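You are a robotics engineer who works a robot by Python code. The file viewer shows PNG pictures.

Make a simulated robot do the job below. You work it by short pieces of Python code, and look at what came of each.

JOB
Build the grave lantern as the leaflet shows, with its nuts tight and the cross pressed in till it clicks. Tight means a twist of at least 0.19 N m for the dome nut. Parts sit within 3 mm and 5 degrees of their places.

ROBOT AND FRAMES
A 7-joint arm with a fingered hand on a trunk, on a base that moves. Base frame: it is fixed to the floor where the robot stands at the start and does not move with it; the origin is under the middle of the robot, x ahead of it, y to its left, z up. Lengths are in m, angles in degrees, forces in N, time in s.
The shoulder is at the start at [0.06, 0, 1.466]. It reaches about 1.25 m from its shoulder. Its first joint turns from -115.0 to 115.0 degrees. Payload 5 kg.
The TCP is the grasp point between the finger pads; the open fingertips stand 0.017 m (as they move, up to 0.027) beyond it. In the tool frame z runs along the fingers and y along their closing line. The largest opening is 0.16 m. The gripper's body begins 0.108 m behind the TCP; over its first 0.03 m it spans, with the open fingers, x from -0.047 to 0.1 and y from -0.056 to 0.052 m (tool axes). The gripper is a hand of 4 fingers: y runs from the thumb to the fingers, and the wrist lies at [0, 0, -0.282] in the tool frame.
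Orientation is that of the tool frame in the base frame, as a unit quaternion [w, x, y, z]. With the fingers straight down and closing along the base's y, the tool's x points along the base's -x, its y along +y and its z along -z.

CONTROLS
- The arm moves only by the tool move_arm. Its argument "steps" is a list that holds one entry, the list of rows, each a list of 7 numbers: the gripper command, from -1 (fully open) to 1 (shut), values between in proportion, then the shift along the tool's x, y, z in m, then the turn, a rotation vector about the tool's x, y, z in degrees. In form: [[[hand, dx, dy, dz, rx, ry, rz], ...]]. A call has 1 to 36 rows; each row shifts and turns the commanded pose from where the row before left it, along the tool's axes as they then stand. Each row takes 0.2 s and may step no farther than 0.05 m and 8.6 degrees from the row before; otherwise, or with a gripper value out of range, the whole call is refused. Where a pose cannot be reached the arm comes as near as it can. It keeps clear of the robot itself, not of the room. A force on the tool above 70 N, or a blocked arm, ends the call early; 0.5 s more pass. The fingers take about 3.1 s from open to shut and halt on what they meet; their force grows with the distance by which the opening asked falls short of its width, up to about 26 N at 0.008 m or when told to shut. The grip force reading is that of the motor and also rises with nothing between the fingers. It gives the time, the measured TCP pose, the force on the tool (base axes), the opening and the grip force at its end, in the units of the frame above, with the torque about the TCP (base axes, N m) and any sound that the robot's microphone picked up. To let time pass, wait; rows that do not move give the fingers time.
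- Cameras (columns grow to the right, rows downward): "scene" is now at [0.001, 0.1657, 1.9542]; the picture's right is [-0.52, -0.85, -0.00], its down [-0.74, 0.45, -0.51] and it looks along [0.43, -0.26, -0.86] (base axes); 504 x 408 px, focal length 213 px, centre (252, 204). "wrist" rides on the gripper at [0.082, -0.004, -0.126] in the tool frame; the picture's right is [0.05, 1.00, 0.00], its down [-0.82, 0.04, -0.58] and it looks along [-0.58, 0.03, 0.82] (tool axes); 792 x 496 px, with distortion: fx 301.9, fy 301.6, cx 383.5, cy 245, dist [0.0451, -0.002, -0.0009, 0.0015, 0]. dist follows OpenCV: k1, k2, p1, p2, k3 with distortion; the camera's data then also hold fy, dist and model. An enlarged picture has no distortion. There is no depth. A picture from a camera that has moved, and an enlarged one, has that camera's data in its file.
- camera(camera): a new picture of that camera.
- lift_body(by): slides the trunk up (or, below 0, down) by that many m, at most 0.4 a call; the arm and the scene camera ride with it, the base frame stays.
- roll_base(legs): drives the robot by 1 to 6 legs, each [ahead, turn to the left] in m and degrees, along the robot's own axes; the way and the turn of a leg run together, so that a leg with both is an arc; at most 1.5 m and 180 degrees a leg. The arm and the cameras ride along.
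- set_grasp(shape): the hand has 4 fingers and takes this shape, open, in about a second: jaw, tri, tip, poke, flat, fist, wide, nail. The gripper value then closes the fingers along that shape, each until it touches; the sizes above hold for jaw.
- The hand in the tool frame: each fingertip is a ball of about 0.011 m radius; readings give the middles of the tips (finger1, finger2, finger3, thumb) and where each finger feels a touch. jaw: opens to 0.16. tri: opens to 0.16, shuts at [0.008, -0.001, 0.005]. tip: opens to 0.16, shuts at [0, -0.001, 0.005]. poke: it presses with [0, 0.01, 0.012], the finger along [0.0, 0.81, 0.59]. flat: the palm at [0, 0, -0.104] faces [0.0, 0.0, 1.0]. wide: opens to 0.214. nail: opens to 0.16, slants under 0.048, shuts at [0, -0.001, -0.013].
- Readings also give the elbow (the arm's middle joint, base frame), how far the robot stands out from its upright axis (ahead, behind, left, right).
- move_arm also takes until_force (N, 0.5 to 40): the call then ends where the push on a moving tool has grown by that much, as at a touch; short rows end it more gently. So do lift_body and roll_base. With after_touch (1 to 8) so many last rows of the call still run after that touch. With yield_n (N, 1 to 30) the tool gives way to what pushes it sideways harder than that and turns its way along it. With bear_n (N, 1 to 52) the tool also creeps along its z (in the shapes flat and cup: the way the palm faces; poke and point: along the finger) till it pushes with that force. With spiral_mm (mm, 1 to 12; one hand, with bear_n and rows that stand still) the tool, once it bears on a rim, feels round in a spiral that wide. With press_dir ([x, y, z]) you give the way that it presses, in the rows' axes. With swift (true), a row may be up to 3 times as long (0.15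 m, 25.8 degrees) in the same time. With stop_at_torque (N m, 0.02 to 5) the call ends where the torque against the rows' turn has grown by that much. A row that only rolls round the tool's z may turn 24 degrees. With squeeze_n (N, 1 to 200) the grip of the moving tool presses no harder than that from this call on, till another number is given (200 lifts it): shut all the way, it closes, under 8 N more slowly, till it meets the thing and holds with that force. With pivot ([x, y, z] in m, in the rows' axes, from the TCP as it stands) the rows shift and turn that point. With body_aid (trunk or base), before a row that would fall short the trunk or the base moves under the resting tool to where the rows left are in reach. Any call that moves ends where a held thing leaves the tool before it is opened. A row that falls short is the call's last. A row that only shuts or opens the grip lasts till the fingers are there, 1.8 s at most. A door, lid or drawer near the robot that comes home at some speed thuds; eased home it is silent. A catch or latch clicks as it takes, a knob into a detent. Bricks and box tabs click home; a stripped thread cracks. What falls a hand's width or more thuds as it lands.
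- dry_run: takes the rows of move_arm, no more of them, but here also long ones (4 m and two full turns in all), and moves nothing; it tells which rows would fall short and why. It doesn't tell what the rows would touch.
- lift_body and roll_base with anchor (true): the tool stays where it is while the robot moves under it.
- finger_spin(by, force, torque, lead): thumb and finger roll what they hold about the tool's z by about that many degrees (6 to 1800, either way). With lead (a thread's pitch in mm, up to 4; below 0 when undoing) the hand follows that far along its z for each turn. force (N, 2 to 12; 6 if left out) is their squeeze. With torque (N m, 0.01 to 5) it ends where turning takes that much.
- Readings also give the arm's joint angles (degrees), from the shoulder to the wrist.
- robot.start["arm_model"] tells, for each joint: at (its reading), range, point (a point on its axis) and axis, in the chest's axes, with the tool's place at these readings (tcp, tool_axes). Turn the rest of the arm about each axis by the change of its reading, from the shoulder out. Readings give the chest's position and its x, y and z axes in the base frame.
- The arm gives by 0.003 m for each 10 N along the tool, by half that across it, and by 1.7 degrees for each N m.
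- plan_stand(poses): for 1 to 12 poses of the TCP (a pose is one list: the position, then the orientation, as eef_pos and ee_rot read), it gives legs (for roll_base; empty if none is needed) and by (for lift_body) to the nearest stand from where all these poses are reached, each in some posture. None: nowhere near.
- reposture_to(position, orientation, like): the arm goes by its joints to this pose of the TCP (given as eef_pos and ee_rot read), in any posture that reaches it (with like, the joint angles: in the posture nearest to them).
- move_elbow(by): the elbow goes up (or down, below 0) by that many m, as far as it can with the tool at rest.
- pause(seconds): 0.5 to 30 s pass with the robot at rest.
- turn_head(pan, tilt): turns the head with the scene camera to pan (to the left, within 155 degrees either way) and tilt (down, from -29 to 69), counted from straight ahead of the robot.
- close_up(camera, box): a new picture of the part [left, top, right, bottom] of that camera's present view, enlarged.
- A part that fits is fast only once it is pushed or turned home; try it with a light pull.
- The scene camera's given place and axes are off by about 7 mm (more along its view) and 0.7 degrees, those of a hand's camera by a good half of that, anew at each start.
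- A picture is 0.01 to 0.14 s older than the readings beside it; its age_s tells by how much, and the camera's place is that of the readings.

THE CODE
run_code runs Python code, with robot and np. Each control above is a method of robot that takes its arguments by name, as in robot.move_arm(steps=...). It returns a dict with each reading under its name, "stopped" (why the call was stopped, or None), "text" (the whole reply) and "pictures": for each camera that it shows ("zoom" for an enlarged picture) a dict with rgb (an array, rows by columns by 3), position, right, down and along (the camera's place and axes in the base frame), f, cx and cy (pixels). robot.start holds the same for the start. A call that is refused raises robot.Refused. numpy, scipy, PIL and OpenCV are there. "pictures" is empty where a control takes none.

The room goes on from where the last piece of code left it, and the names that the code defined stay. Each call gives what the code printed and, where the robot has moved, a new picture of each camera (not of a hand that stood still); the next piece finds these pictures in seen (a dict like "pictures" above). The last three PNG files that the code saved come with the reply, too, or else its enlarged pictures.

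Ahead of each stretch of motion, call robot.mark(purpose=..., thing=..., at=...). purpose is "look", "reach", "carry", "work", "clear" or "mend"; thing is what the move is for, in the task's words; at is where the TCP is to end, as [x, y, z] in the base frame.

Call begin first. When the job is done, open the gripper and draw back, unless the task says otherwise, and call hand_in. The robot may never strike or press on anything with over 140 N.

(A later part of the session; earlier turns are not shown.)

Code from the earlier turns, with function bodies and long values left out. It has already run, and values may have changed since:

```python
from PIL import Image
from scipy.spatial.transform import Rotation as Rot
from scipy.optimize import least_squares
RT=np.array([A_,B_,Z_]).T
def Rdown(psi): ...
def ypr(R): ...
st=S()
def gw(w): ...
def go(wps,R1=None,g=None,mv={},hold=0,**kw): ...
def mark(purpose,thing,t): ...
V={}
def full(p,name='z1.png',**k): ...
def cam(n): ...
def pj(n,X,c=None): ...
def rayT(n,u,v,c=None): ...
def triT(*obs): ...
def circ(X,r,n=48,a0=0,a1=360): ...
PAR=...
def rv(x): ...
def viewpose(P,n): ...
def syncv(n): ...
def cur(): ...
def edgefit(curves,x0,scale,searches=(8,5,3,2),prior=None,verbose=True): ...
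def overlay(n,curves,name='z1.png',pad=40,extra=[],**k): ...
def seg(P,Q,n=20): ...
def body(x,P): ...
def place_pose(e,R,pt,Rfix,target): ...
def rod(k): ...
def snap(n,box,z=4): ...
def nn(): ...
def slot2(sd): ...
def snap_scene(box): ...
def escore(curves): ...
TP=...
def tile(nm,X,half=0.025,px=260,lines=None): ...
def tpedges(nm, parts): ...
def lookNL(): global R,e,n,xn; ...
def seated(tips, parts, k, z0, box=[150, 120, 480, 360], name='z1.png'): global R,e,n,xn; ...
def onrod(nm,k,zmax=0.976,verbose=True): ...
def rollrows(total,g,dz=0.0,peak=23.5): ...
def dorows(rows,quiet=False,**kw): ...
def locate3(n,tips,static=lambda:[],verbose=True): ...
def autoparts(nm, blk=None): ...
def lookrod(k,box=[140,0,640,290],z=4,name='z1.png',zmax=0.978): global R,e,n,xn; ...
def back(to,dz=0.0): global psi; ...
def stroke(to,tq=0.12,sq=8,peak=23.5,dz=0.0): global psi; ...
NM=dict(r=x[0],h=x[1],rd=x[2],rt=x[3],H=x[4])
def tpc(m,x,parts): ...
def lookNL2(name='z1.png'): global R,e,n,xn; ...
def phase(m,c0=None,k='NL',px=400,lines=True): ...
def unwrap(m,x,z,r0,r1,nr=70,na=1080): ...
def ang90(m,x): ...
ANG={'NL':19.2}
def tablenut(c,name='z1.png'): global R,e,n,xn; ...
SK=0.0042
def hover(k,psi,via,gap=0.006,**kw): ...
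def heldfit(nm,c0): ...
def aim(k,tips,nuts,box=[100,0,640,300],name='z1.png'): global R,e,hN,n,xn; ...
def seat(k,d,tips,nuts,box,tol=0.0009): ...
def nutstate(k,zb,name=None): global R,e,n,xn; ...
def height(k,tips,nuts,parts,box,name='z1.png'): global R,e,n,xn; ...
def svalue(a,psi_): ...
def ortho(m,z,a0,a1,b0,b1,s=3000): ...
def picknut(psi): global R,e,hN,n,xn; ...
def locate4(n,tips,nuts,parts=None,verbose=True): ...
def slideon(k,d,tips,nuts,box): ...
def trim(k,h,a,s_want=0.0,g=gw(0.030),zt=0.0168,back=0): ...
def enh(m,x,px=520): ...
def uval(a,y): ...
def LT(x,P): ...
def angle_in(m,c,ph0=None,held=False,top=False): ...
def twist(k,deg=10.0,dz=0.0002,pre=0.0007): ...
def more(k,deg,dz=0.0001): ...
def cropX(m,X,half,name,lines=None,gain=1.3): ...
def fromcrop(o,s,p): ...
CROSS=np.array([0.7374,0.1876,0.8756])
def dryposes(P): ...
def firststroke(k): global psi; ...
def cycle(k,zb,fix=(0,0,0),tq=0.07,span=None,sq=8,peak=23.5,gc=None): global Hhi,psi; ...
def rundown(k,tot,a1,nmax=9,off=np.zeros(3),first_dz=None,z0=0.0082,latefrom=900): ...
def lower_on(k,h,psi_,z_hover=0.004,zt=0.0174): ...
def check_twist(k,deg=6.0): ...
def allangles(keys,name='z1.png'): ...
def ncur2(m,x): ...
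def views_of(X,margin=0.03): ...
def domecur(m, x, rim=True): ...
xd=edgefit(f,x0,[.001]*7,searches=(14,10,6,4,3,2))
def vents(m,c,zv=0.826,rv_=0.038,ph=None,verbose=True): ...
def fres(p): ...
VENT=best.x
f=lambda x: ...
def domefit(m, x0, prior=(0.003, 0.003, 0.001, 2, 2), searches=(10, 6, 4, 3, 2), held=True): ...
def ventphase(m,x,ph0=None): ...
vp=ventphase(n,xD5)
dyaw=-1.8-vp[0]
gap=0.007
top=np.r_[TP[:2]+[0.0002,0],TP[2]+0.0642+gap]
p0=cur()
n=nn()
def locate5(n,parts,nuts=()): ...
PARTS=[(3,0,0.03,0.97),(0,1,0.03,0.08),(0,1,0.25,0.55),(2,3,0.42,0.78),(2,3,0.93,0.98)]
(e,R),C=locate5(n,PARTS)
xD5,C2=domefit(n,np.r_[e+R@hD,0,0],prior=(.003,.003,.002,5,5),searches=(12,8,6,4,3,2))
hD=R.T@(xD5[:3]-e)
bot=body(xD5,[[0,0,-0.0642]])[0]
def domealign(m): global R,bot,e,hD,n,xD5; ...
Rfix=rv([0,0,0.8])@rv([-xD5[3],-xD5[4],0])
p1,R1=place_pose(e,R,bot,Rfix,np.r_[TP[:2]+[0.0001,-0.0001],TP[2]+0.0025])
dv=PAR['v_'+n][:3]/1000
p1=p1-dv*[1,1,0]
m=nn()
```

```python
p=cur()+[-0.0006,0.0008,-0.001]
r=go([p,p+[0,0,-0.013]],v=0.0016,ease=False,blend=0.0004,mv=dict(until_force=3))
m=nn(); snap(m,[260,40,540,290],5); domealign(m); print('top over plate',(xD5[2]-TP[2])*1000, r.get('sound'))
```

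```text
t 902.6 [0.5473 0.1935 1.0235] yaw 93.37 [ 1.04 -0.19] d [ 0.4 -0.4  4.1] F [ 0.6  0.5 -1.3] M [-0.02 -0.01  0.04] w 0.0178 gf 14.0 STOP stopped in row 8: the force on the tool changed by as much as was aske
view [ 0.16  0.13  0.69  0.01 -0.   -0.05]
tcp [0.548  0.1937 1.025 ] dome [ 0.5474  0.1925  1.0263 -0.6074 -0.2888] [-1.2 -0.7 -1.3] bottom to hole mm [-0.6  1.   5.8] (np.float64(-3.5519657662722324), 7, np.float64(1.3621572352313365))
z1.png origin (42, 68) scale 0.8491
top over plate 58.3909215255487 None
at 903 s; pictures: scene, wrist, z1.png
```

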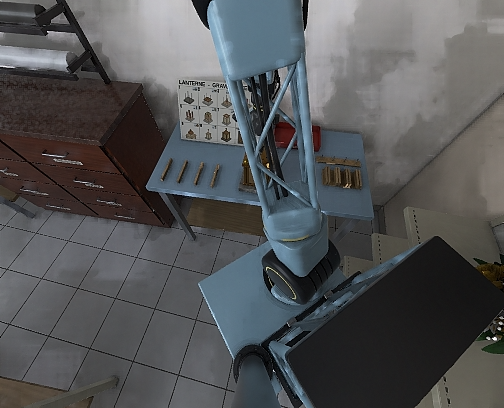

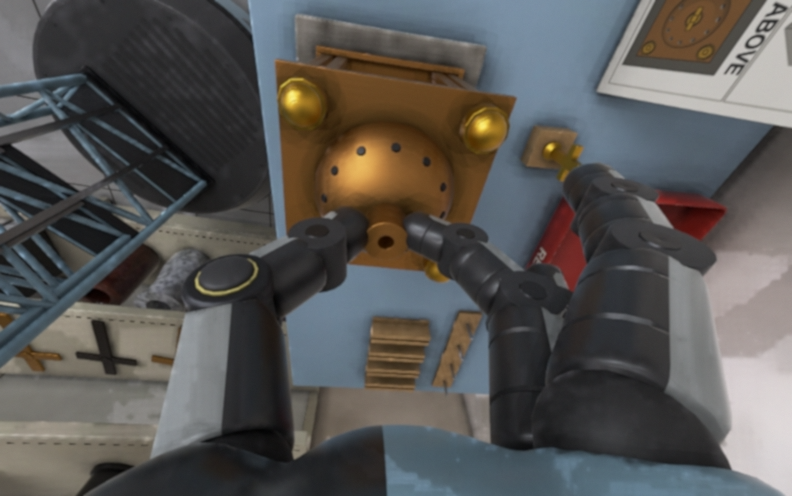

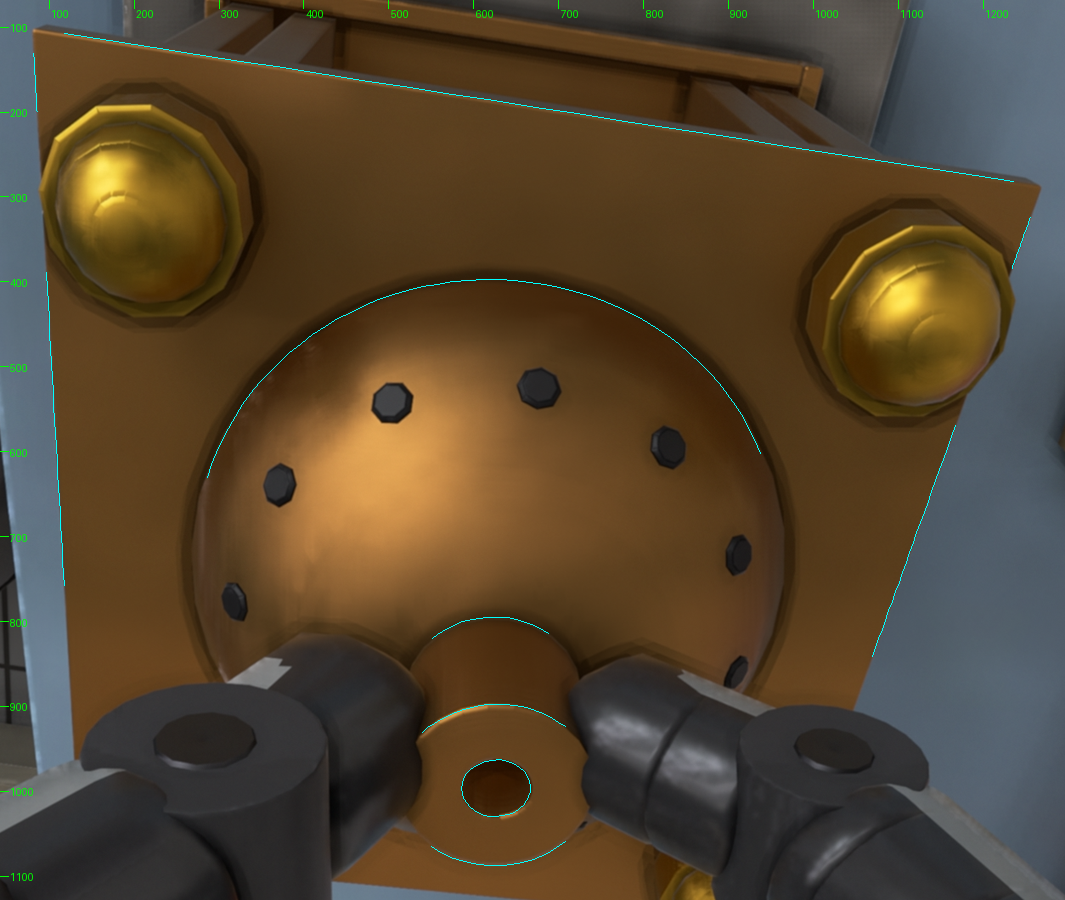

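```python
mark('work','dome',cur()+[0,0,-0.002])
r=go([cur()+[0,0,-0.004]],v=0.001,ease=False,mv=dict(until_force=6))
r=robot.pause(seconds=0.5); st.last=r; print(r['mean force'],r['width'],r['gripper_force'],r.get('sound'))
m=nn(); snap(m,[260,40,540,290],5); domealign(m); print('top over plate',(xD5[2]-TP[2])*1000)
```

```text
t 903.9 [0.547  0.1933 1.0233] yaw 93.48 [ 1.04 -0.19] d [-0.2 -0.2  3.8] F [ 1.   1.5 -0.2] M [-0.   -0.04 -0.01] w 0.0176 gf 13.8 STOP stopped in row 4: the force on the tool changed by as much as was aske
[1.82, 1.88, 0.16] 0.0176 14.3 None
view [-0.08  0.27  0.65  0.   -0.   -0.05]
tcp [0.5479 0.1934 1.0249] dome [ 0.5473  0.1923  1.0264 -0.393  -0.2946] [-1.  -0.6 -1.6] bottom to hole mm [-0.5  1.   5.7] (np.float64(-3.9213476410957693), 7, np.float64(1.2000387119661866))
z1.png origin (42, 64) scale 0.8459
top over plate 58.5047604145823
at 904 s; pictures: scene, wrist, z1.png
```

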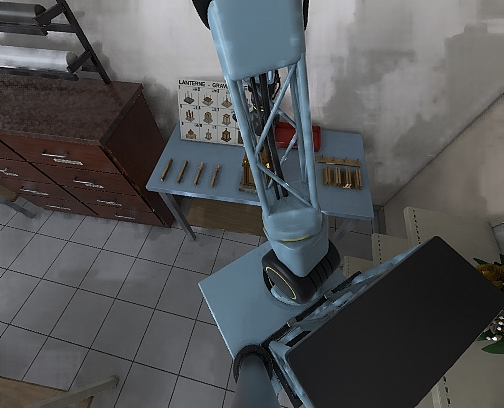

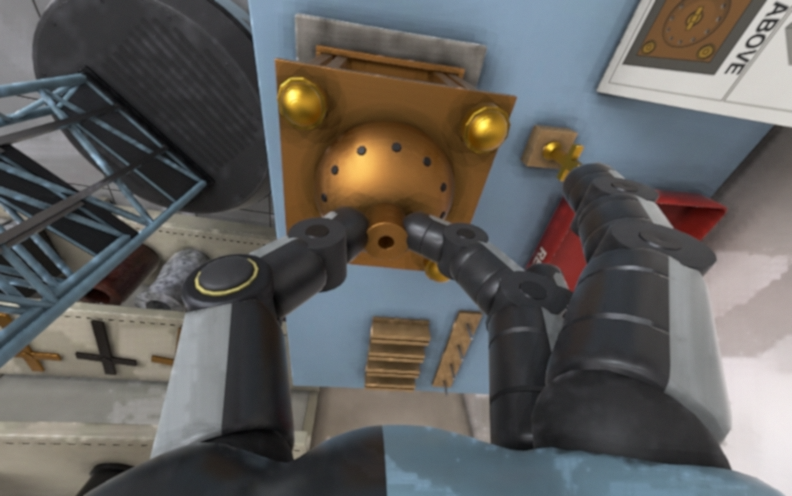

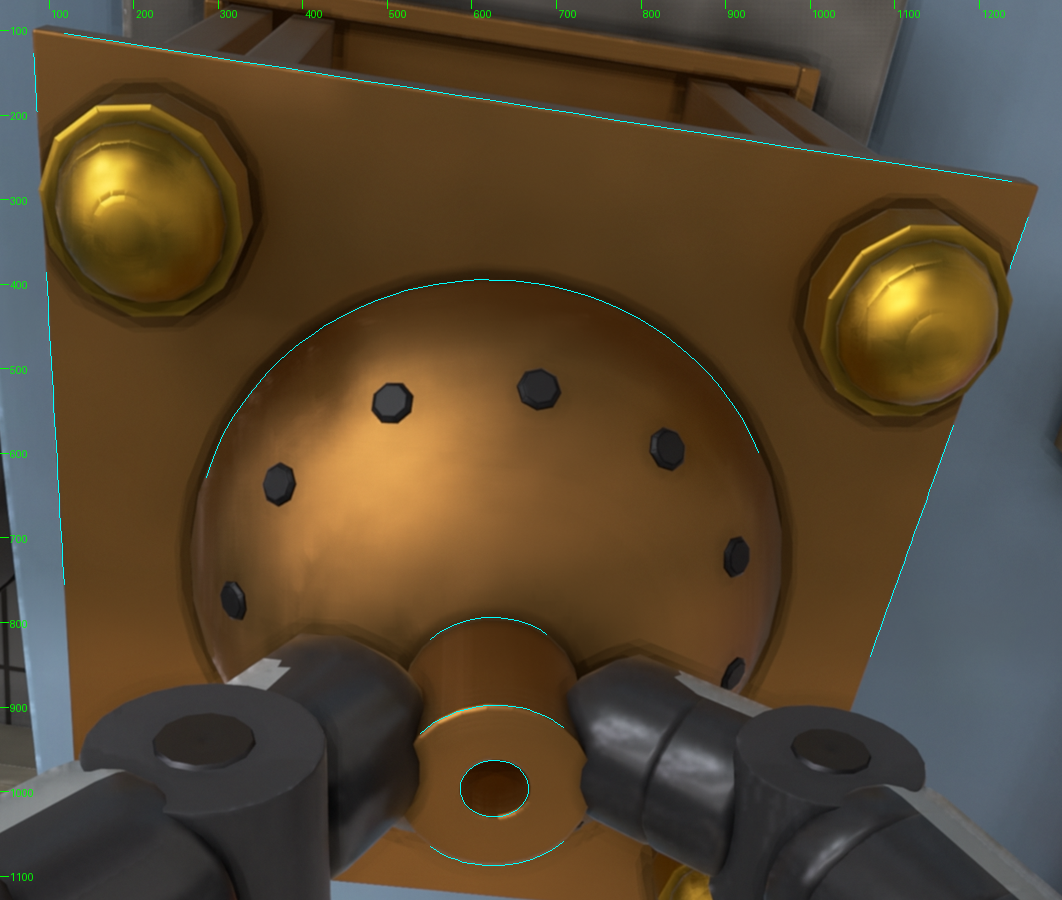

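```python
# corners picked in w219 (scale 0.8662) and w216 (scale 1.0045)
def P219(x,y): return ('w219',x/0.8662,y/0.8662)
def P216(x,y): return ('w216',x/1.0045,y/1.0045)
def on_a(obs,a0):
    o,d=rayT(*obs); return o+d*(a0-o[0])/d[0]
def on_z(obs,z0):
    o,d=rayT(*obs); return o+d*(z0-o[2])/d[2]
print('top face',[np.round(on_z(P219(*p),0.8756),4) for p in [(76,787),(195,775),(252,832),(140,845)]])
print('top face216',[np.round(on_z(P216(*p),0.8756),4) for p in [(184,725),(232,788)]])
print('arm front',[np.round(on_a(P219(*p),0.7407),4) for p in [(73,646),(148,571),(474,612),(528,535)]])
print('upright front',[np.round(on_a(P219(*p),0.7411),4) for p in [(76,787),(195,775),(470,358),(557,351)]])
print('block',[triT(P219(*p),P216(*q)) for p,q in [((279,198),(303,229)),((664,154),(682,186)),((404,99),(408,143)),((750,63),(752,108))]])
print('tri',[triT(P219(*p),P216(*q)) for p,q in [((76,787),(184,725)),((73,646),(149,622)),((148,571),(205,563)),((470,358),(485,389)),((557,351),(571,380))]])
print(cam('w219')[0],cam('w216')[0])
```

```text
top face [array([0.7415, 0.1927, 0.8756]), array([0.7417, 0.1832, 0.8756]), array([0.7348, 0.1833, 0.8756]), array([0.7344, 0.1927, 0.8756])]
top face216 [array([0.7407, 0.1929, 0.8756]), array([0.7337, 0.1928, 0.8756])]
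arm front [array([0.7407, 0.2069, 0.8598]), array([0.7407, 0.207 , 0.8513]), array([0.7407, 0.1714, 0.8603]), array([0.7407, 0.1719, 0.8515])]
upright front [array([0.7411, 0.1934, 0.8752]), array([0.7411, 0.184 , 0.8751]), array([0.7411, 0.1936, 0.8242]), array([0.7411, 0.1841, 0.8246])]
block [(array([0.7566, 0.2097, 0.8158]), [0.36, 0.36]), (array([0.7561, 0.1702, 0.8146]), [0.32, 0.32]), (array([0.7577, 0.2075, 0.7978]), [0.3, 0.3]), (array([0.7565, 0.1694, 0.7964]), [0.25, 0.25])]
tri [(array([0.7405, 0.1938, 0.8749]), [0.31, 0.31]), (array([0.7403, 0.2069, 0.8597]), [0.32, 0.32]), (array([0.7402, 0.2074, 0.851 ]), [0.27, 0.27]), (array([0.7397, 0.195 , 0.8226]), [0.32, 0.32]), (array([0.74  , 0.1852, 0.8232]), [0.24, 0.24])]
[0.8244 0.0702 0.9481] [0.8254 0.0727 0.9838]
at 904 s; pictures: none, as the robot has not moved
```

```python
def on_b(obs,b0):
    o,d=rayT(*obs); return o+d*(b0-o[1])/d[1]
s=1.0185
print('foot',on_z(('s2',667/s,441/s),0.7995), 'top',on_b(('s2',697/s,67/s),0.246))
# right edge seen from two views -> line
def plane(m,p,q):
    o,d1=rayT(m,*p); _,d2=rayT(m,*q); nrm=np.cross(d1,d2); nrm/=np.linalg.norm(nrm); return nrm,nrm@o
n1,c1=plane('s2',(667/s,441/s),(697/s,67/s)); n2,c2=plane('w1leaf',(583/0.7719,25/0.7719),(0,155/0.7719))
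for z in (0.8,0.87,0.97,1.0,1.05):
    print(np.round(np.linalg.solve(np.array([n1,n2,[0,0,1]]),[c1,c2,z]),4))
Rc_=Rdown(90)@rv([-5,0,0])
P=[(cur()+[0,0,0.04],Rdown(93)),(np.array([0.735,0.1876,1.06]),Rc_),(np.array([0.7374,0.1876,0.861]),Rc_)]
print(dryposes(P)['text'])
```

```text
foot [0.7703 0.246  0.7995] top [0.9098 0.246  1.0662]
[0.7578 0.245  0.8   ]
[0.8009 0.2455 0.87  ]
[0.8626 0.2463 0.97  ]
[0.881  0.2465 1.    ]
[0.9119 0.2469 1.05  ]
every row is in reach
fingertips at the last pose, as now bent (base frame): [[0.773, -0.373, 0.865], [0.695, -0.346, 0.857], [0.734, -0.419, 0.865], [0.667, -0.322, 0.856]]
at 904 s; pictures: scene, wrist
```

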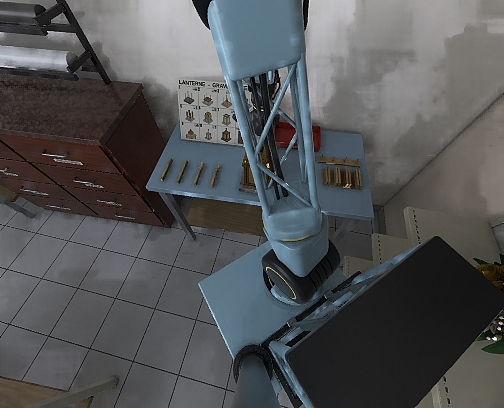

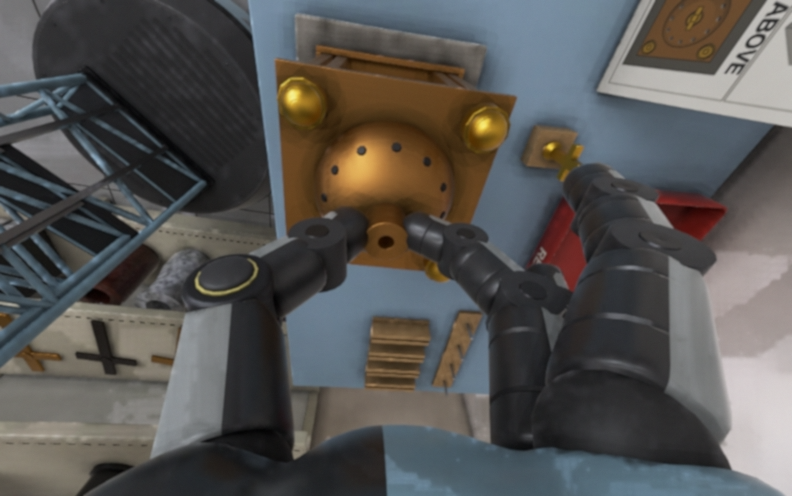

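```python
mark('clear','dome',cur()+[0,0,0.035])
r=dorows([[gw(0.038),0,0,0,0,0,0]])
m=nn(); snap(m,[260,40,540,290],5); domealign(m); print('top over plate',(xD5[2]-TP[2])*1000); DOME=xD5.copy(); nDomeSet=m
Image.open('z1.png').save('z2.png')
psi=87; Rc_=Rdown(psi)@rv([-5,0,0]); Rg=RT.T@Rc_
J=np.array([CROSS[0],CROSS[1],0.856]); PIN=np.array([0,-0.001,0.0048])
tg=J-Rg@PIN; print(tg)
mark('reach','cross',tg)
p0=cur()
r=go([np.r_[p0[:2],1.068],np.r_[tg[:2],1.068],tg+[0,0,0.045]],Rc_,gw(0.024),blend=[0.02,0.06],rspan=(0.12,0.6),gspan=(0.15,0.6),v=0.03)
n=nn(); e,R=snap(n,[310,120,460,270],6); full(V[n],'z1.png',gain=1.3)
```

```text
t 906.2 [0.5473 0.1926 1.0242] yaw 93.37 [ 1.04 -0.19] d [ 0.2 -0.7  0.9] F [ 0.6 -0.4  0.9] M [ 0.02 -0.01  0.03] w 0.0395 gf 0.0 
view [ 0.14  0.28  0.72  0.   -0.01 -0.03]
tcp [0.5479 0.1927 1.0246] dome [ 0.5474  0.1925  1.0263 -0.5583 -0.2294] [-0.2 -0.6 -1.7] bottom to hole mm [-0.5  1.   5.8] (np.float64(-4.0189211344575), 6, np.float64(1.238723993479283))
z1.png origin (41, 58) scale 0.8451
top over plate 58.39475517151871
[0.738  0.1876 0.8609]
t 909.7 [0.7359 0.1862 0.9055] yaw 86.76 [ 4.82 -0.09] d [-2.  -1.4 -0.4] F [ 0.2  0.6 -0.1] M [-0.01  0.01  0.02] w 0.0232 gf 0.1 
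z1.png origin (0, 0) scale 1.0022
at 910 s; pictures: scene, wrist, z2.png, z1.png
```

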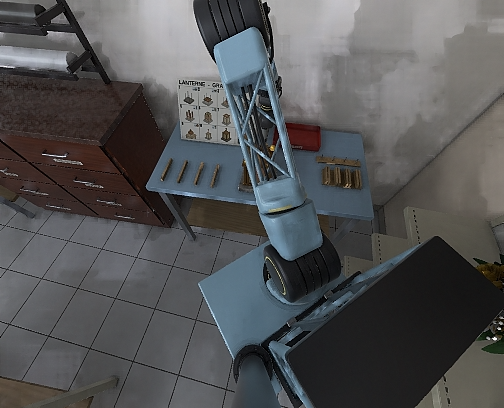

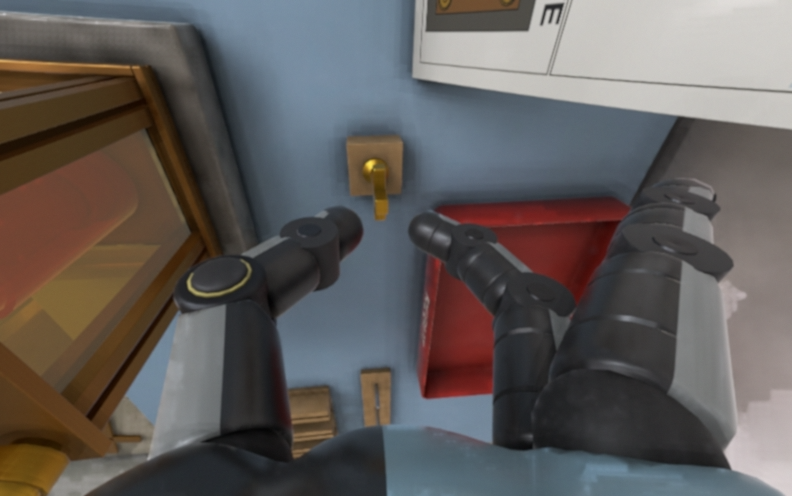

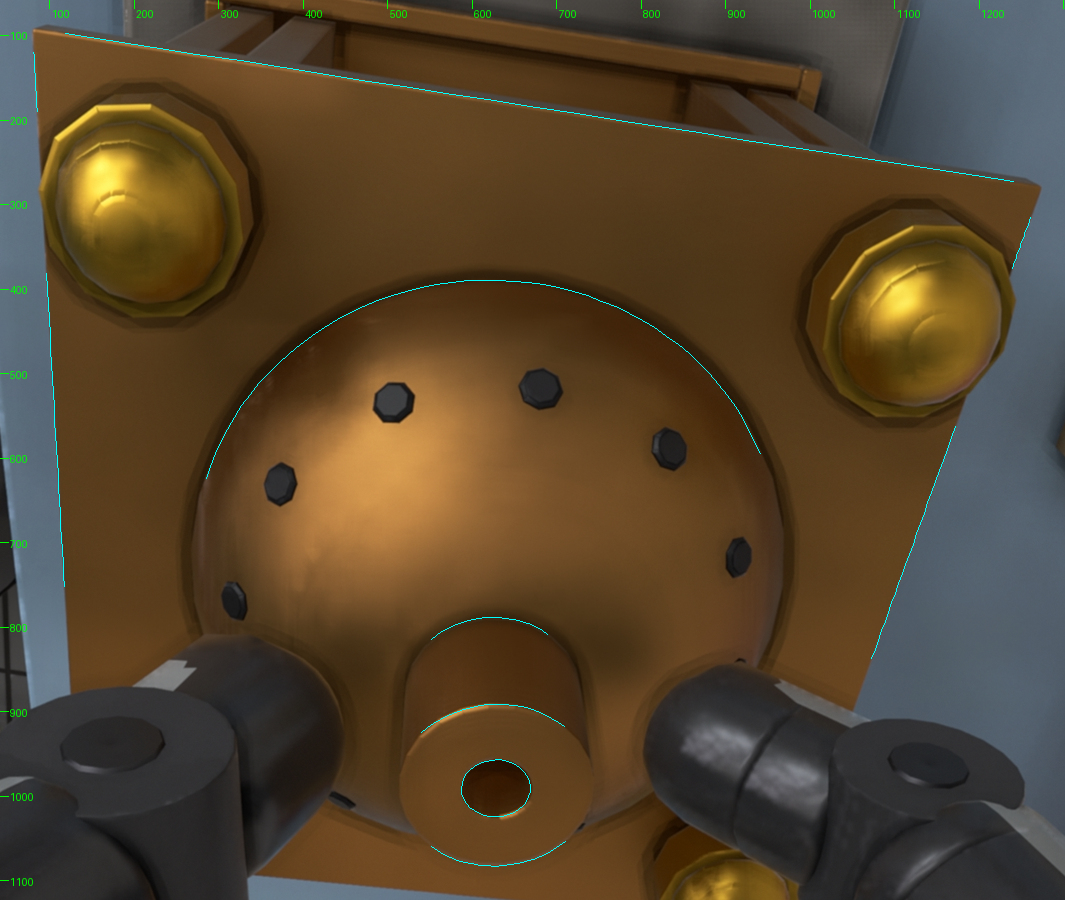

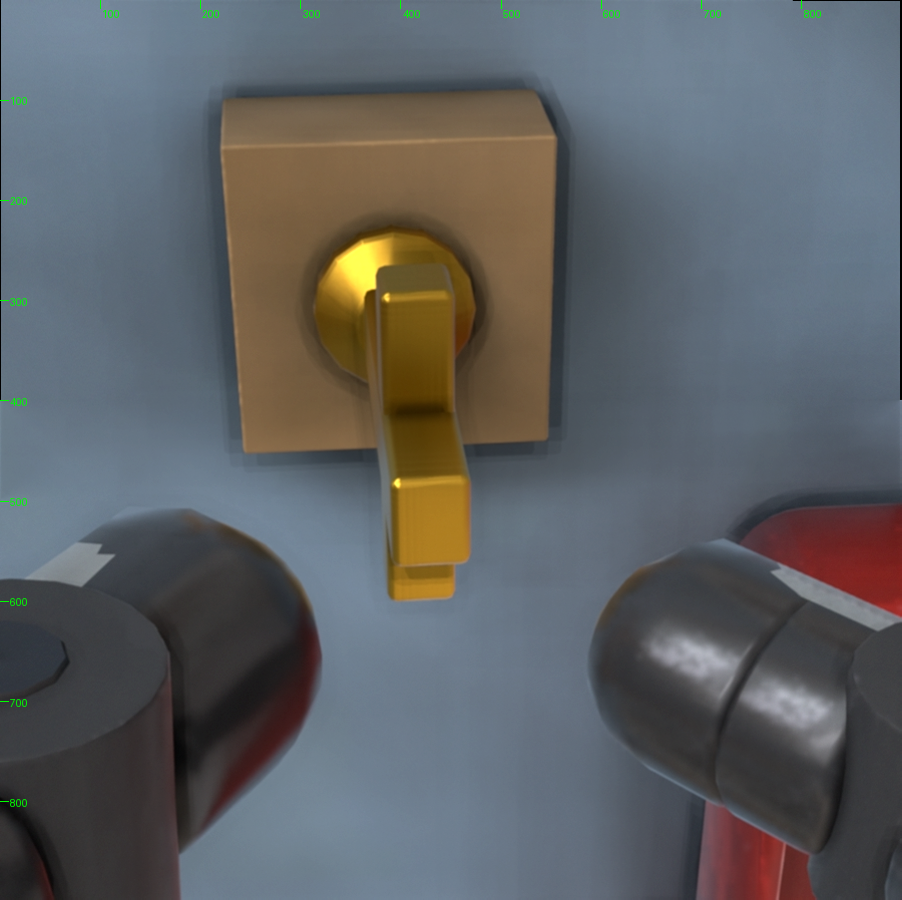

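```python
nCr0=n
CM=np.array([0.0038,0.0048,0.0035,0.018,0.0156,0.0243,0.0096,0.0600])  # ta,tb,arm ta,span,arm top,arm bottom,collar r,collar z
def Rx(x): return rv([x[3],x[4],0])@rv([0,0,x[5]])
def crosscur(m,x,M=None,held=False):
    ta,tb,aa,sp,z1,z2,rc,zc=CM if M is None else M
    Rr=Rx(x); o=Rr.T@(cam(m)[0]-x[:3]); az=np.degrees(np.arctan2(o[1],o[0])); sb=np.sign(o[1]); sa=np.sign(o[0]); k=0.78
    P=[seg([-ta*k,-sb*tb,0],[ta*k,-sb*tb,0],8),seg([ta,-tb*k,0],[ta,tb*k,0],8),seg([-ta,-tb*k,0],[-ta,tb*k,0],8)]
    P+=[seg([-aa*k,sb*sp,-z2],[aa*k,sb*sp,-z2],8)]
    y0=0.013 if held else 0.007
    P+=[seg([-sa*aa,sb*y0,-z1],[-sa*aa,sb*(sp-.001),-z1],8),seg([sa*aa,sb*y0,-z2],[sa*aa,sb*(sp-.001),-z2],8)]
    P+=[seg([-aa*k,-sb*sp,-z1],[aa*k,-sb*sp,-z1],8)]
    P+=[circ([0,0,-zc],rc,16,az-85,az-30),circ([0,0,-zc],rc,16,az+30,az+85)]
    return [(m,x[:3]+p@Rr.T) for p in P]
x0=np.r_[CROSS,0,0,0]
xc=edgefit(lambda x: crosscur(n,x),x0,[.001]*3+[1]*3,searches=(14,10,6,4,3,2),prior=[.003,.003,.0007,.5,.5,3])
print('tcp',e,'junction in hand',np.round(R.T@(xc[:3]+Rx(xc)@[0,0,-0.02]-e)*1000,1))
overlay(n,crosscur(n,xc),'z1.png')
```

```text
fit [ 0.7369  0.1872  0.8737 -0.9516 -0.0782 -1.5817] med res 0.51 sd [0.0001 0.0003 0.0006 0.1499 0.08   0.2607]
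tcp [0.737  0.1859 0.9058] junction in hand [ 0.7 -4.6 51.9]
z1.png origin (278, 195) scale 2.0179
at 910 s; pictures: z1.png
```

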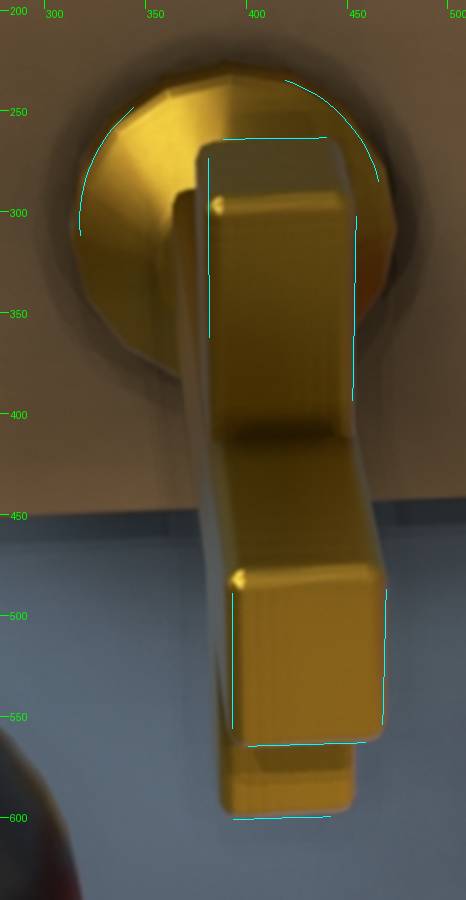

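```python
vsC=['w216','w219','w140','w33','w1',nCr0]
def collar(m,x):
    o,_=cam(m); az=np.degrees(np.arctan2(o[1]-x[1],o[0]-x[0]))
    return [(m,circ(x[:3],x[3],20,az-75,az-25)),(m,circ(x[:3],x[3],20,az+25,az+75))]
xk=edgefit(lambda x: sum([collar(m,x) for m in vsC],[]),[0.7372,0.1878,0.8155,0.0098],[.001]*4,searches=(8,5,3,2))
ts=[tile(m,[0.7374,0.1876,0.845],half=0.04,px=360,lines=[pj(m,P) for _,P in collar(m,xk)]+[pj(m,P) for _,P in crosscur(m,np.r_[CROSS,0,0,0])]) for m in vsC]
im=Image.new('RGB',(1080,720))
for i,t in enumerate(ts): im.paste(t,(360*(i%3),360*(i//3)))
Image.fromarray(np.clip(np.asarray(im)*1.3,0,255).astype(np.uint8)).save('z1.png')
```

```text
fit [0.7384 0.1867 0.8174 0.0095] med res 0.30 sd [0.     0.     0.0001 0.    ]
at 910 s; pictures: z1.png
```

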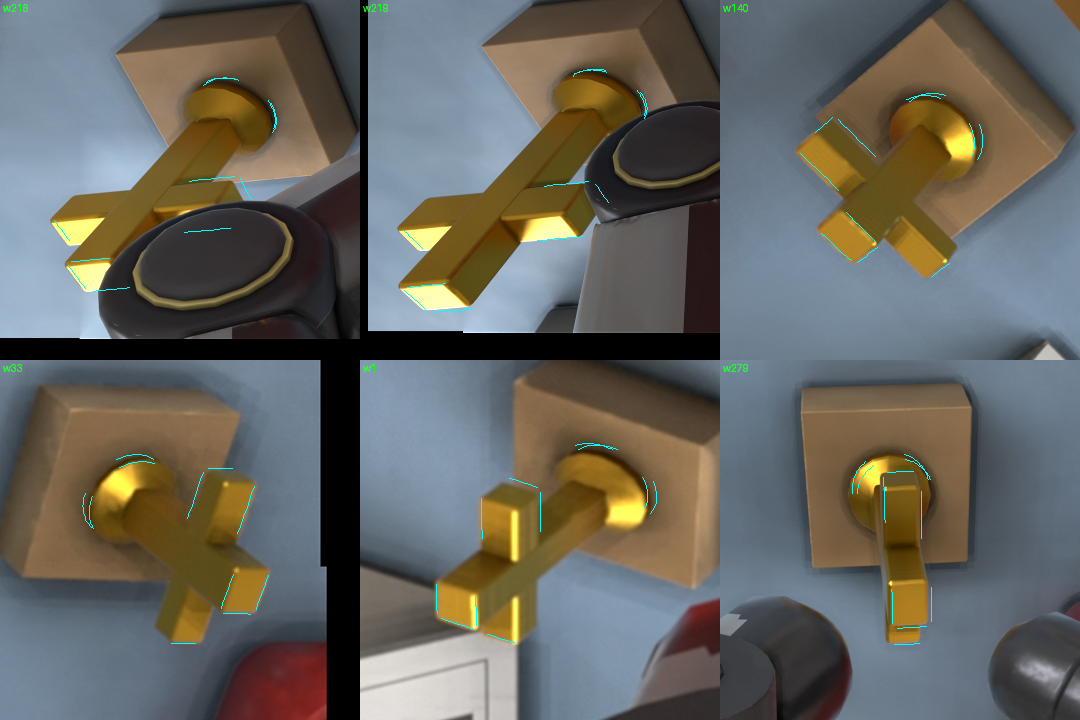

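```python
vsC=['w140','w33','w1',nCr0]
def crossfull(m,x,M):
    ta,tb,aa,sp,z1,z2,rc,zc=M
    Rr=Rx(x); o=Rr.T@(cam(m)[0]-x[:3]); az=np.degrees(np.arctan2(o[1],o[0])); sb=np.sign(o[1]); sa=np.sign(o[0]); k=0.75
    P=[seg([-ta*k,-sb*tb,0],[ta*k,-sb*tb,0],8),seg([-sa*ta,-tb*k,0],[-sa*ta,tb*k,0],8)]
    P+=[seg([-aa*k,sb*sp,-z2],[aa*k,sb*sp,-z2],8),seg([-aa*k,-sb*sp,-z1],[aa*k,-sb*sp,-z1],8)]
    P+=[seg([-sa*aa,sb*0.010,-z1],[-sa*aa,sb*(sp-.001),-z1],8),seg([sa*aa,-sb*0.012,-z2],[sa*aa,-sb*(sp-.001),-z2],8)]
    P+=[seg([sa*ta,-sb*tb,-0.001],[sa*ta,-sb*tb,-0.008],8)]
    P+=[circ([0,0,-zc],rc,16,az-85,az-28),circ([0,0,-zc],rc,16,az+28,az+85)]
    return [(m,x[:3]+p@Rr.T) for p in P]
def fj(p):
    return sum([crossfull(m,np.r_[CROSS+p[11+3*i:14+3*i],p[8:11]],p[:8]) for i,m in enumerate(vsC)],[])
M0=CM.copy(); M0[7]=0.0562; M0[6]=0.0098
p0_=np.r_[M0,0,0,0,np.zeros(9),-0.0006,-0.0003,0]
pp=edgefit(fj,p0_,[.001]*8+[1]*3+[.001]*12,searches=(7,5,3,2),prior=[.0005]*3+[.001]*4+[.003]+[.5,.5,2]+[.0008]*12,verbose=False)
print(np.round(pp[:8]*1000,2),pp[8:11],np.round(pp[11:].reshape(-1,3)*1000,1))
ts=[tile(m,[0.7374,0.1876,0.845],half=0.035,px=500,lines=[pj(mm,P) for mm,P in fj(pp) if mm==m]) for m in vsC]
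im=Image.new('RGB',(1000,1000))
for i,t in enumerate(ts): im.paste(t,(500*(i%2),500*(i//2)))
Image.fromarray(np.clip(np.asarray(im)*1.3,0,255).astype(np.uint8)).save('z1.png')
```

```text
[ 3.53  4.77  3.62 17.8  15.47 22.92  9.84 54.7 ] [-0.0902  0.2458 -0.253 ] [[ 0.7 -0.2 -0.2]
 [ 0.3  0.2 -0. ]
 [ 0.1  0.1  0.4]
 [-0.5  1.1  1. ]]
at 910 s; pictures: z1.png
```

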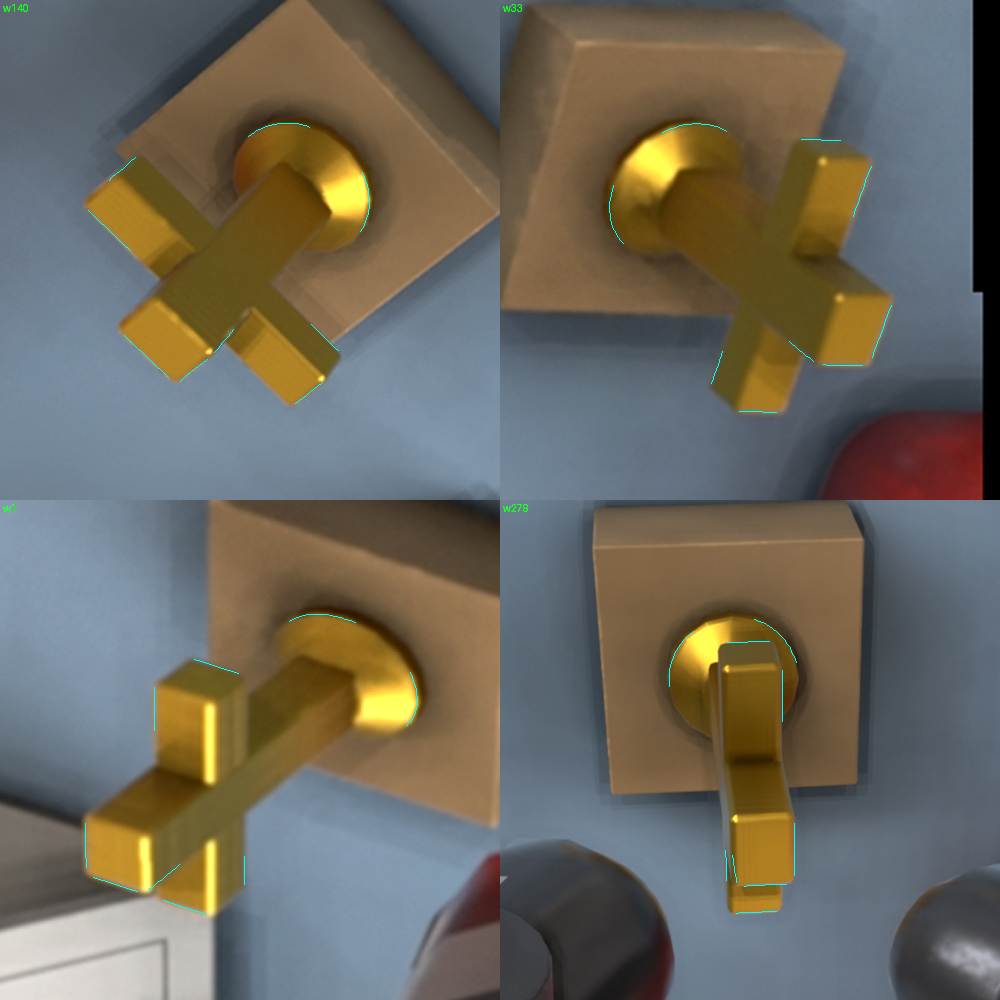

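```python
CM=np.array([0.0036,0.00477,0.0036,0.0178,0.0155,0.0232,0.00984,0.0547])
def crosscur(m,x,M=None,held=False):
    ta,tb,aa,sp,z1,z2,rc,zc=CM
    Rr=Rx(x); o=Rr.T@(cam(m)[0]-x[:3]); az=np.degrees(np.arctan2(o[1],o[0])); sb=np.sign(o[1]); sa=np.sign(o[0]); k=0.72
    P=[seg([-ta*k,-sb*tb,0],[ta*k,-sb*tb,0],8),seg([-sa*ta,-tb*k,0],[-sa*ta,tb*k,0],8),seg([-ta*k,sb*tb,-.0003],[ta*k,sb*tb,-.0003],8)]
    P+=[seg([-aa*k,sb*sp,-z2],[aa*k,sb*sp,-z2],8),seg([-aa*k,-sb*sp,-z1],[aa*k,-sb*sp,-z1],8)]
    y0=0.012 if held else 0.008
    P+=[seg([-sa*aa,sb*y0,-z1],[-sa*aa,sb*(sp-.001),-z1],8),seg([sa*aa,sb*y0,-z2],[sa*aa,sb*(sp-.001),-z2],8)]
    P+=[circ([0,0,-zc],rc,20,az-88,az-30),circ([0,0,-zc],rc,20,az+30,az+88)]
    return [(m,x[:3]+p@Rr.T) for p in P]
J=np.array([0.7369,0.1879,0.8555]); d=(J-R@PIN)-e; p=cur()+d; print(np.round(d*1000,1))
r=go([p+[0,0,0.03],p+[0,0,0.006]],v=0.012,ease=False,blend=0.004)
r=go([p],v=0.003,ease=False,mv=dict(until_force=2))
n=nn(); e,R=snap(n,[320,150,452,290],6)
xc=edgefit(lambda x: crosscur(n,x),np.r_[0.7372,0.1878,0.8752,0,0,0],[.001]*3+[1]*3,searches=(16,10,6,4,3,2),prior=[.003,.003,.0005,.3,.3,1])
print('tcp',e,'junction in hand',np.round(R.T@(xc[:3]+Rx(xc)@[0,0,-0.0195]-e)*1000,1))
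full(V[n],'z1.png',gain=1.3,lines=[pj(n,P) for _,P in crosscur(n,xc)])
```

```text
[  0.5   1.9 -45.5]
t 911.1 [0.7362 0.1893 0.8646] yaw 86.76 [ 4.82 -0.09] d [-2.3 -0.2 -1.8] F [0.  0.4 1. ] M [ 0.05  0.   -0.01] w 0.0232 gf 0.1 
t 912.1 [0.7369 0.1898 0.8608] yaw 86.76 [ 4.82 -0.09] d [-1.6  0.3  0.4] F [0.5 0.5 0.3] M [0.01 0.01 0.02] w 0.0232 gf 0.0 
fit [ 0.7377  0.1888  0.8757 -0.0521  0.3088  1.7727] med res 0.45 sd [0.     0.0002 0.0002 0.0846 0.0568 0.1957]
tcp [0.738  0.1896 0.861 ] junction in hand [-0.9 -0.7  4.8]
z1.png origin (0, 0) scale 1.0714
at 912 s; pictures: scene, wrist, z1.png
```

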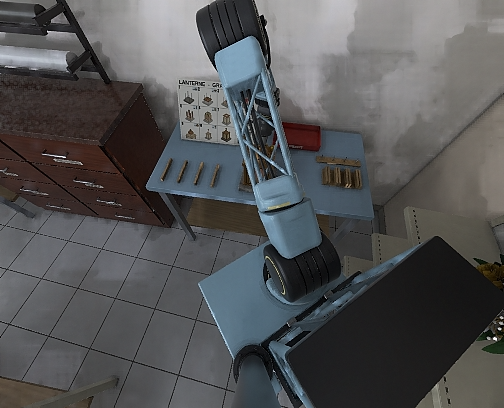

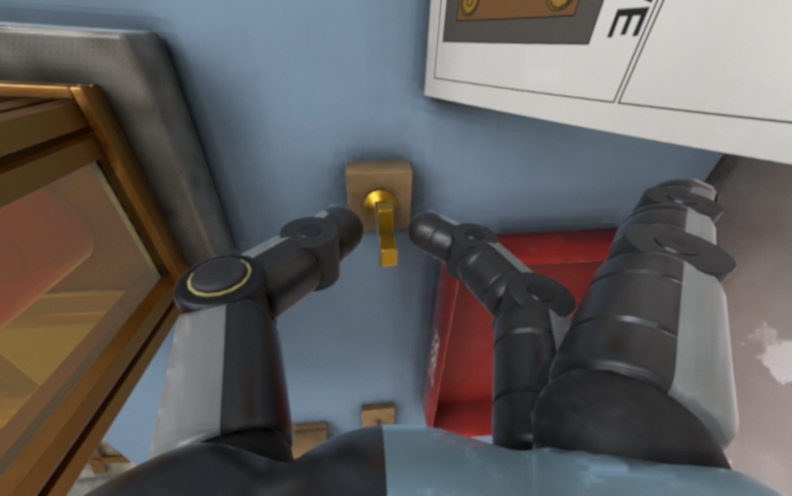

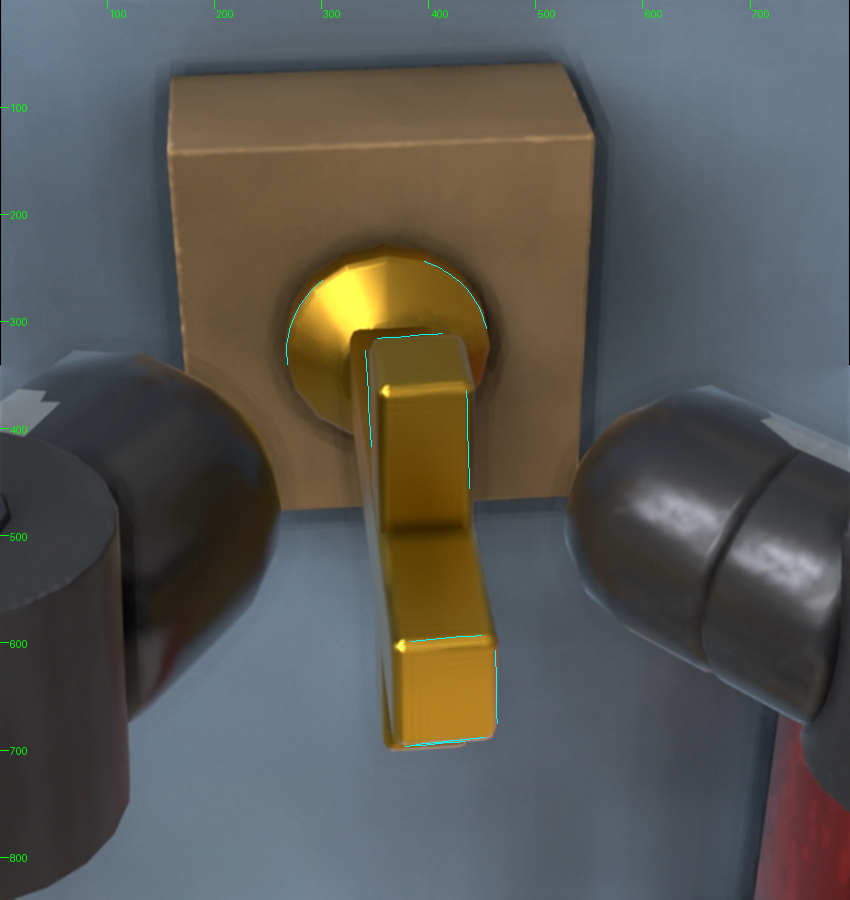

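```python
nCr1=n
r=dorows([[1,0,0,0,0,0,0]],squeeze_n=9)
if r['gripper_force']<7: r=dorows([[1,0,0,0,0,0,0]]*2)
print(r['fingertips'],r.get('touch'))
xc1=xc.copy(); e1,R1_=e,R
if r['gripper_force']>6:
    mark('carry','cross',[0.5474,0.1925,1.068])
    r=go([cur()+[0,0,0.034]],v=0.005,ease=False,hold=2,mv=dict(until_force=6)); print(r.get('mean force'))
    n=nn(); e,R=snap(n,[320,130,452,290],6)
    xc=edgefit(lambda x: crosscur(n,x,held=True),np.r_[xc1[:3]+e-e1,0,0,0],[.001]*3+[1]*3,searches=(20,12,6,4,3,2),prior=[.002,.002,.0005,3,3,3])
    print('tcp',e,'junction in hand',np.round(R.T@(xc[:3]+Rx(xc)@[0,0,-0.0195]-e)*1000,1))
    full(V[n],'z1.png',gain=1.3,lines=[pj(n,P) for _,P in crosscur(n,xc,held=True)])
```

```text
t 913.9 [0.7367 0.1882 0.8606] yaw 86.72 [4.86 0.01] d [-1.8 -1.3  0.2] F [-0.3  0.1 -0.1] M [ 0.02  0.02 -0.01] w 0.0037 gf 9.2 
[[0.0293, 0.1098, -0.0028], [0.0007, 0.0113, 0.0055], [-0.0301, 0.1122, -0.0049], [-0.0001, -0.015, 0.0044]] [None, [-0.0003, 0.002, 0.0051], None, [-0.0005, -0.0048, 0.0054]]
t 915.8 [0.7358 0.1886 0.8935] yaw 86.72 [4.86 0.01] d [-2.6 -0.9 -0.9] F [-0.4  0.6 -0.5] M [0.   0.01 0.  ] w 0.0037 gf 9.1 
[-0.02, 0.37, -0.55]
fit [ 0.7362  0.1872  0.9089  0.3916  0.7355 -0.2478] med res 0.25 sd [0.     0.0001 0.0002 0.0717 0.0476 0.1564]
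tcp [0.7364 0.1885 0.8938] junction in hand [-1.3 -0.7  4.3]
z1.png origin (0, 0) scale 0.9395
at 916 s; pictures: scene, wrist, z1.png
```

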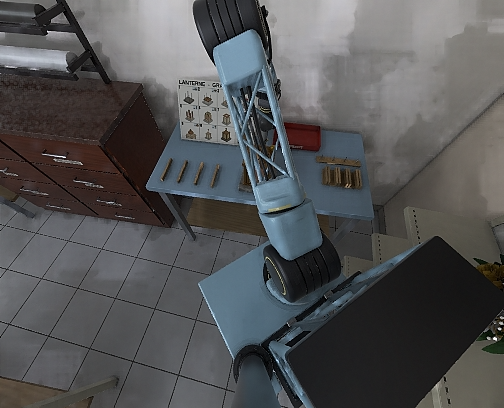

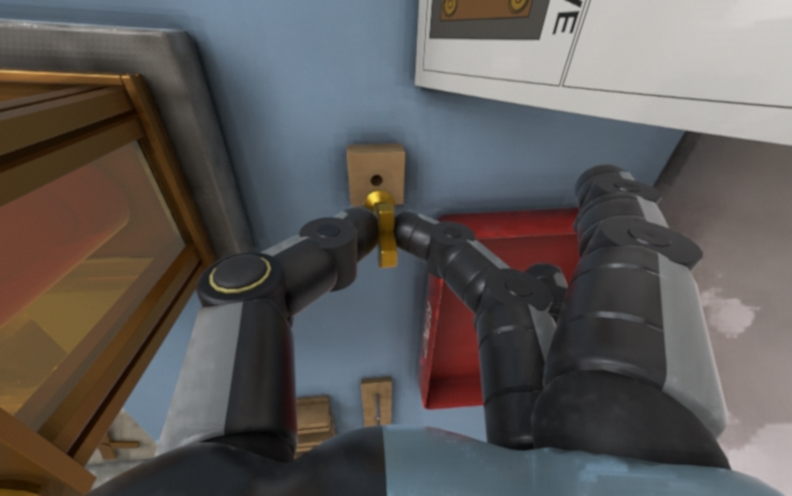

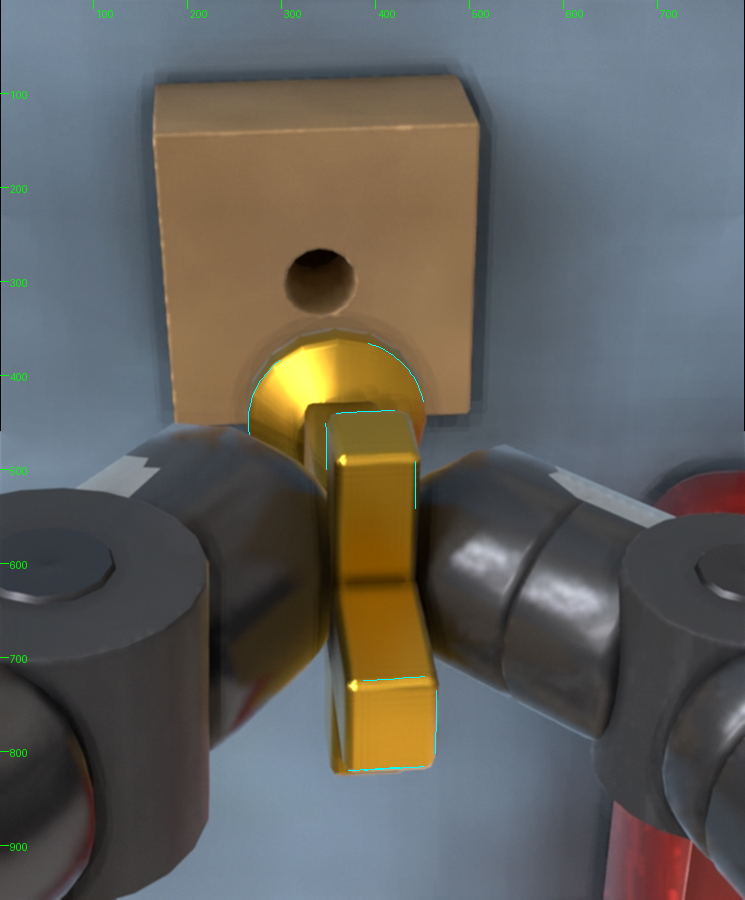

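```python
nCr2=n
def inhand(x,e,R): return R.T@(x[:3]-e), R.T@Rx(x)
def fromhand(hc,e,R):
    Rn=R@hc[1]; yaw=np.degrees(np.arctan2(Rn[1,0],Rn[0,0])); t=np.degrees(Rot.from_matrix(Rn@rv([0,0,-yaw])).as_rotvec())
    return np.r_[e+R@hc[0],t[0],t[1],yaw]
HC=inhand(xc,e,R)
syncv(n)
HOLE=DOME[:3].copy()
Rfix=rv([0,0,-1.9-xc[5]])@rv([-xc[3],-xc[4],0])
p1,R1=place_pose(e,R,xc[:3],Rfix,HOLE+[0,0,0.076+0.005]); p1=p1-[0.0001,0.0003,0.0007]; print(p1,ypr(R1))
p0=cur()
r=go([np.r_[p0[:2],1.125],np.r_[p1[:2],1.125],p1],R1,blend=[0.07,0.02],rspan=(0.35,0.85),v=0.035)
n=nn(); e,R=snap(n,[270,70,510,290],6); full(V[n],'z1.png',gain=1.2)
sn=snap_scene([230,120,310,184]); full(V[sn],'z2.png',gain=1.3)
```

```text
[0.5477 0.1935 1.0914] (np.float64(85.03), array([ 5.61, -0.55]))
t 919.3 [0.5485 0.1928 1.0929] yaw 85.09 [ 5.57 -0.94] d [ 0.9 -0.7  1.5] F [ 0.   0.1 -0.8] M [0.01 0.02 0.01] w 0.0037 gf 8.7 
z1.png origin (0, 0) scale 0.6875
z2.png origin (0, 0) scale 2.1825
at 919 s; pictures: scene, wrist, z1.png, z2.png
```

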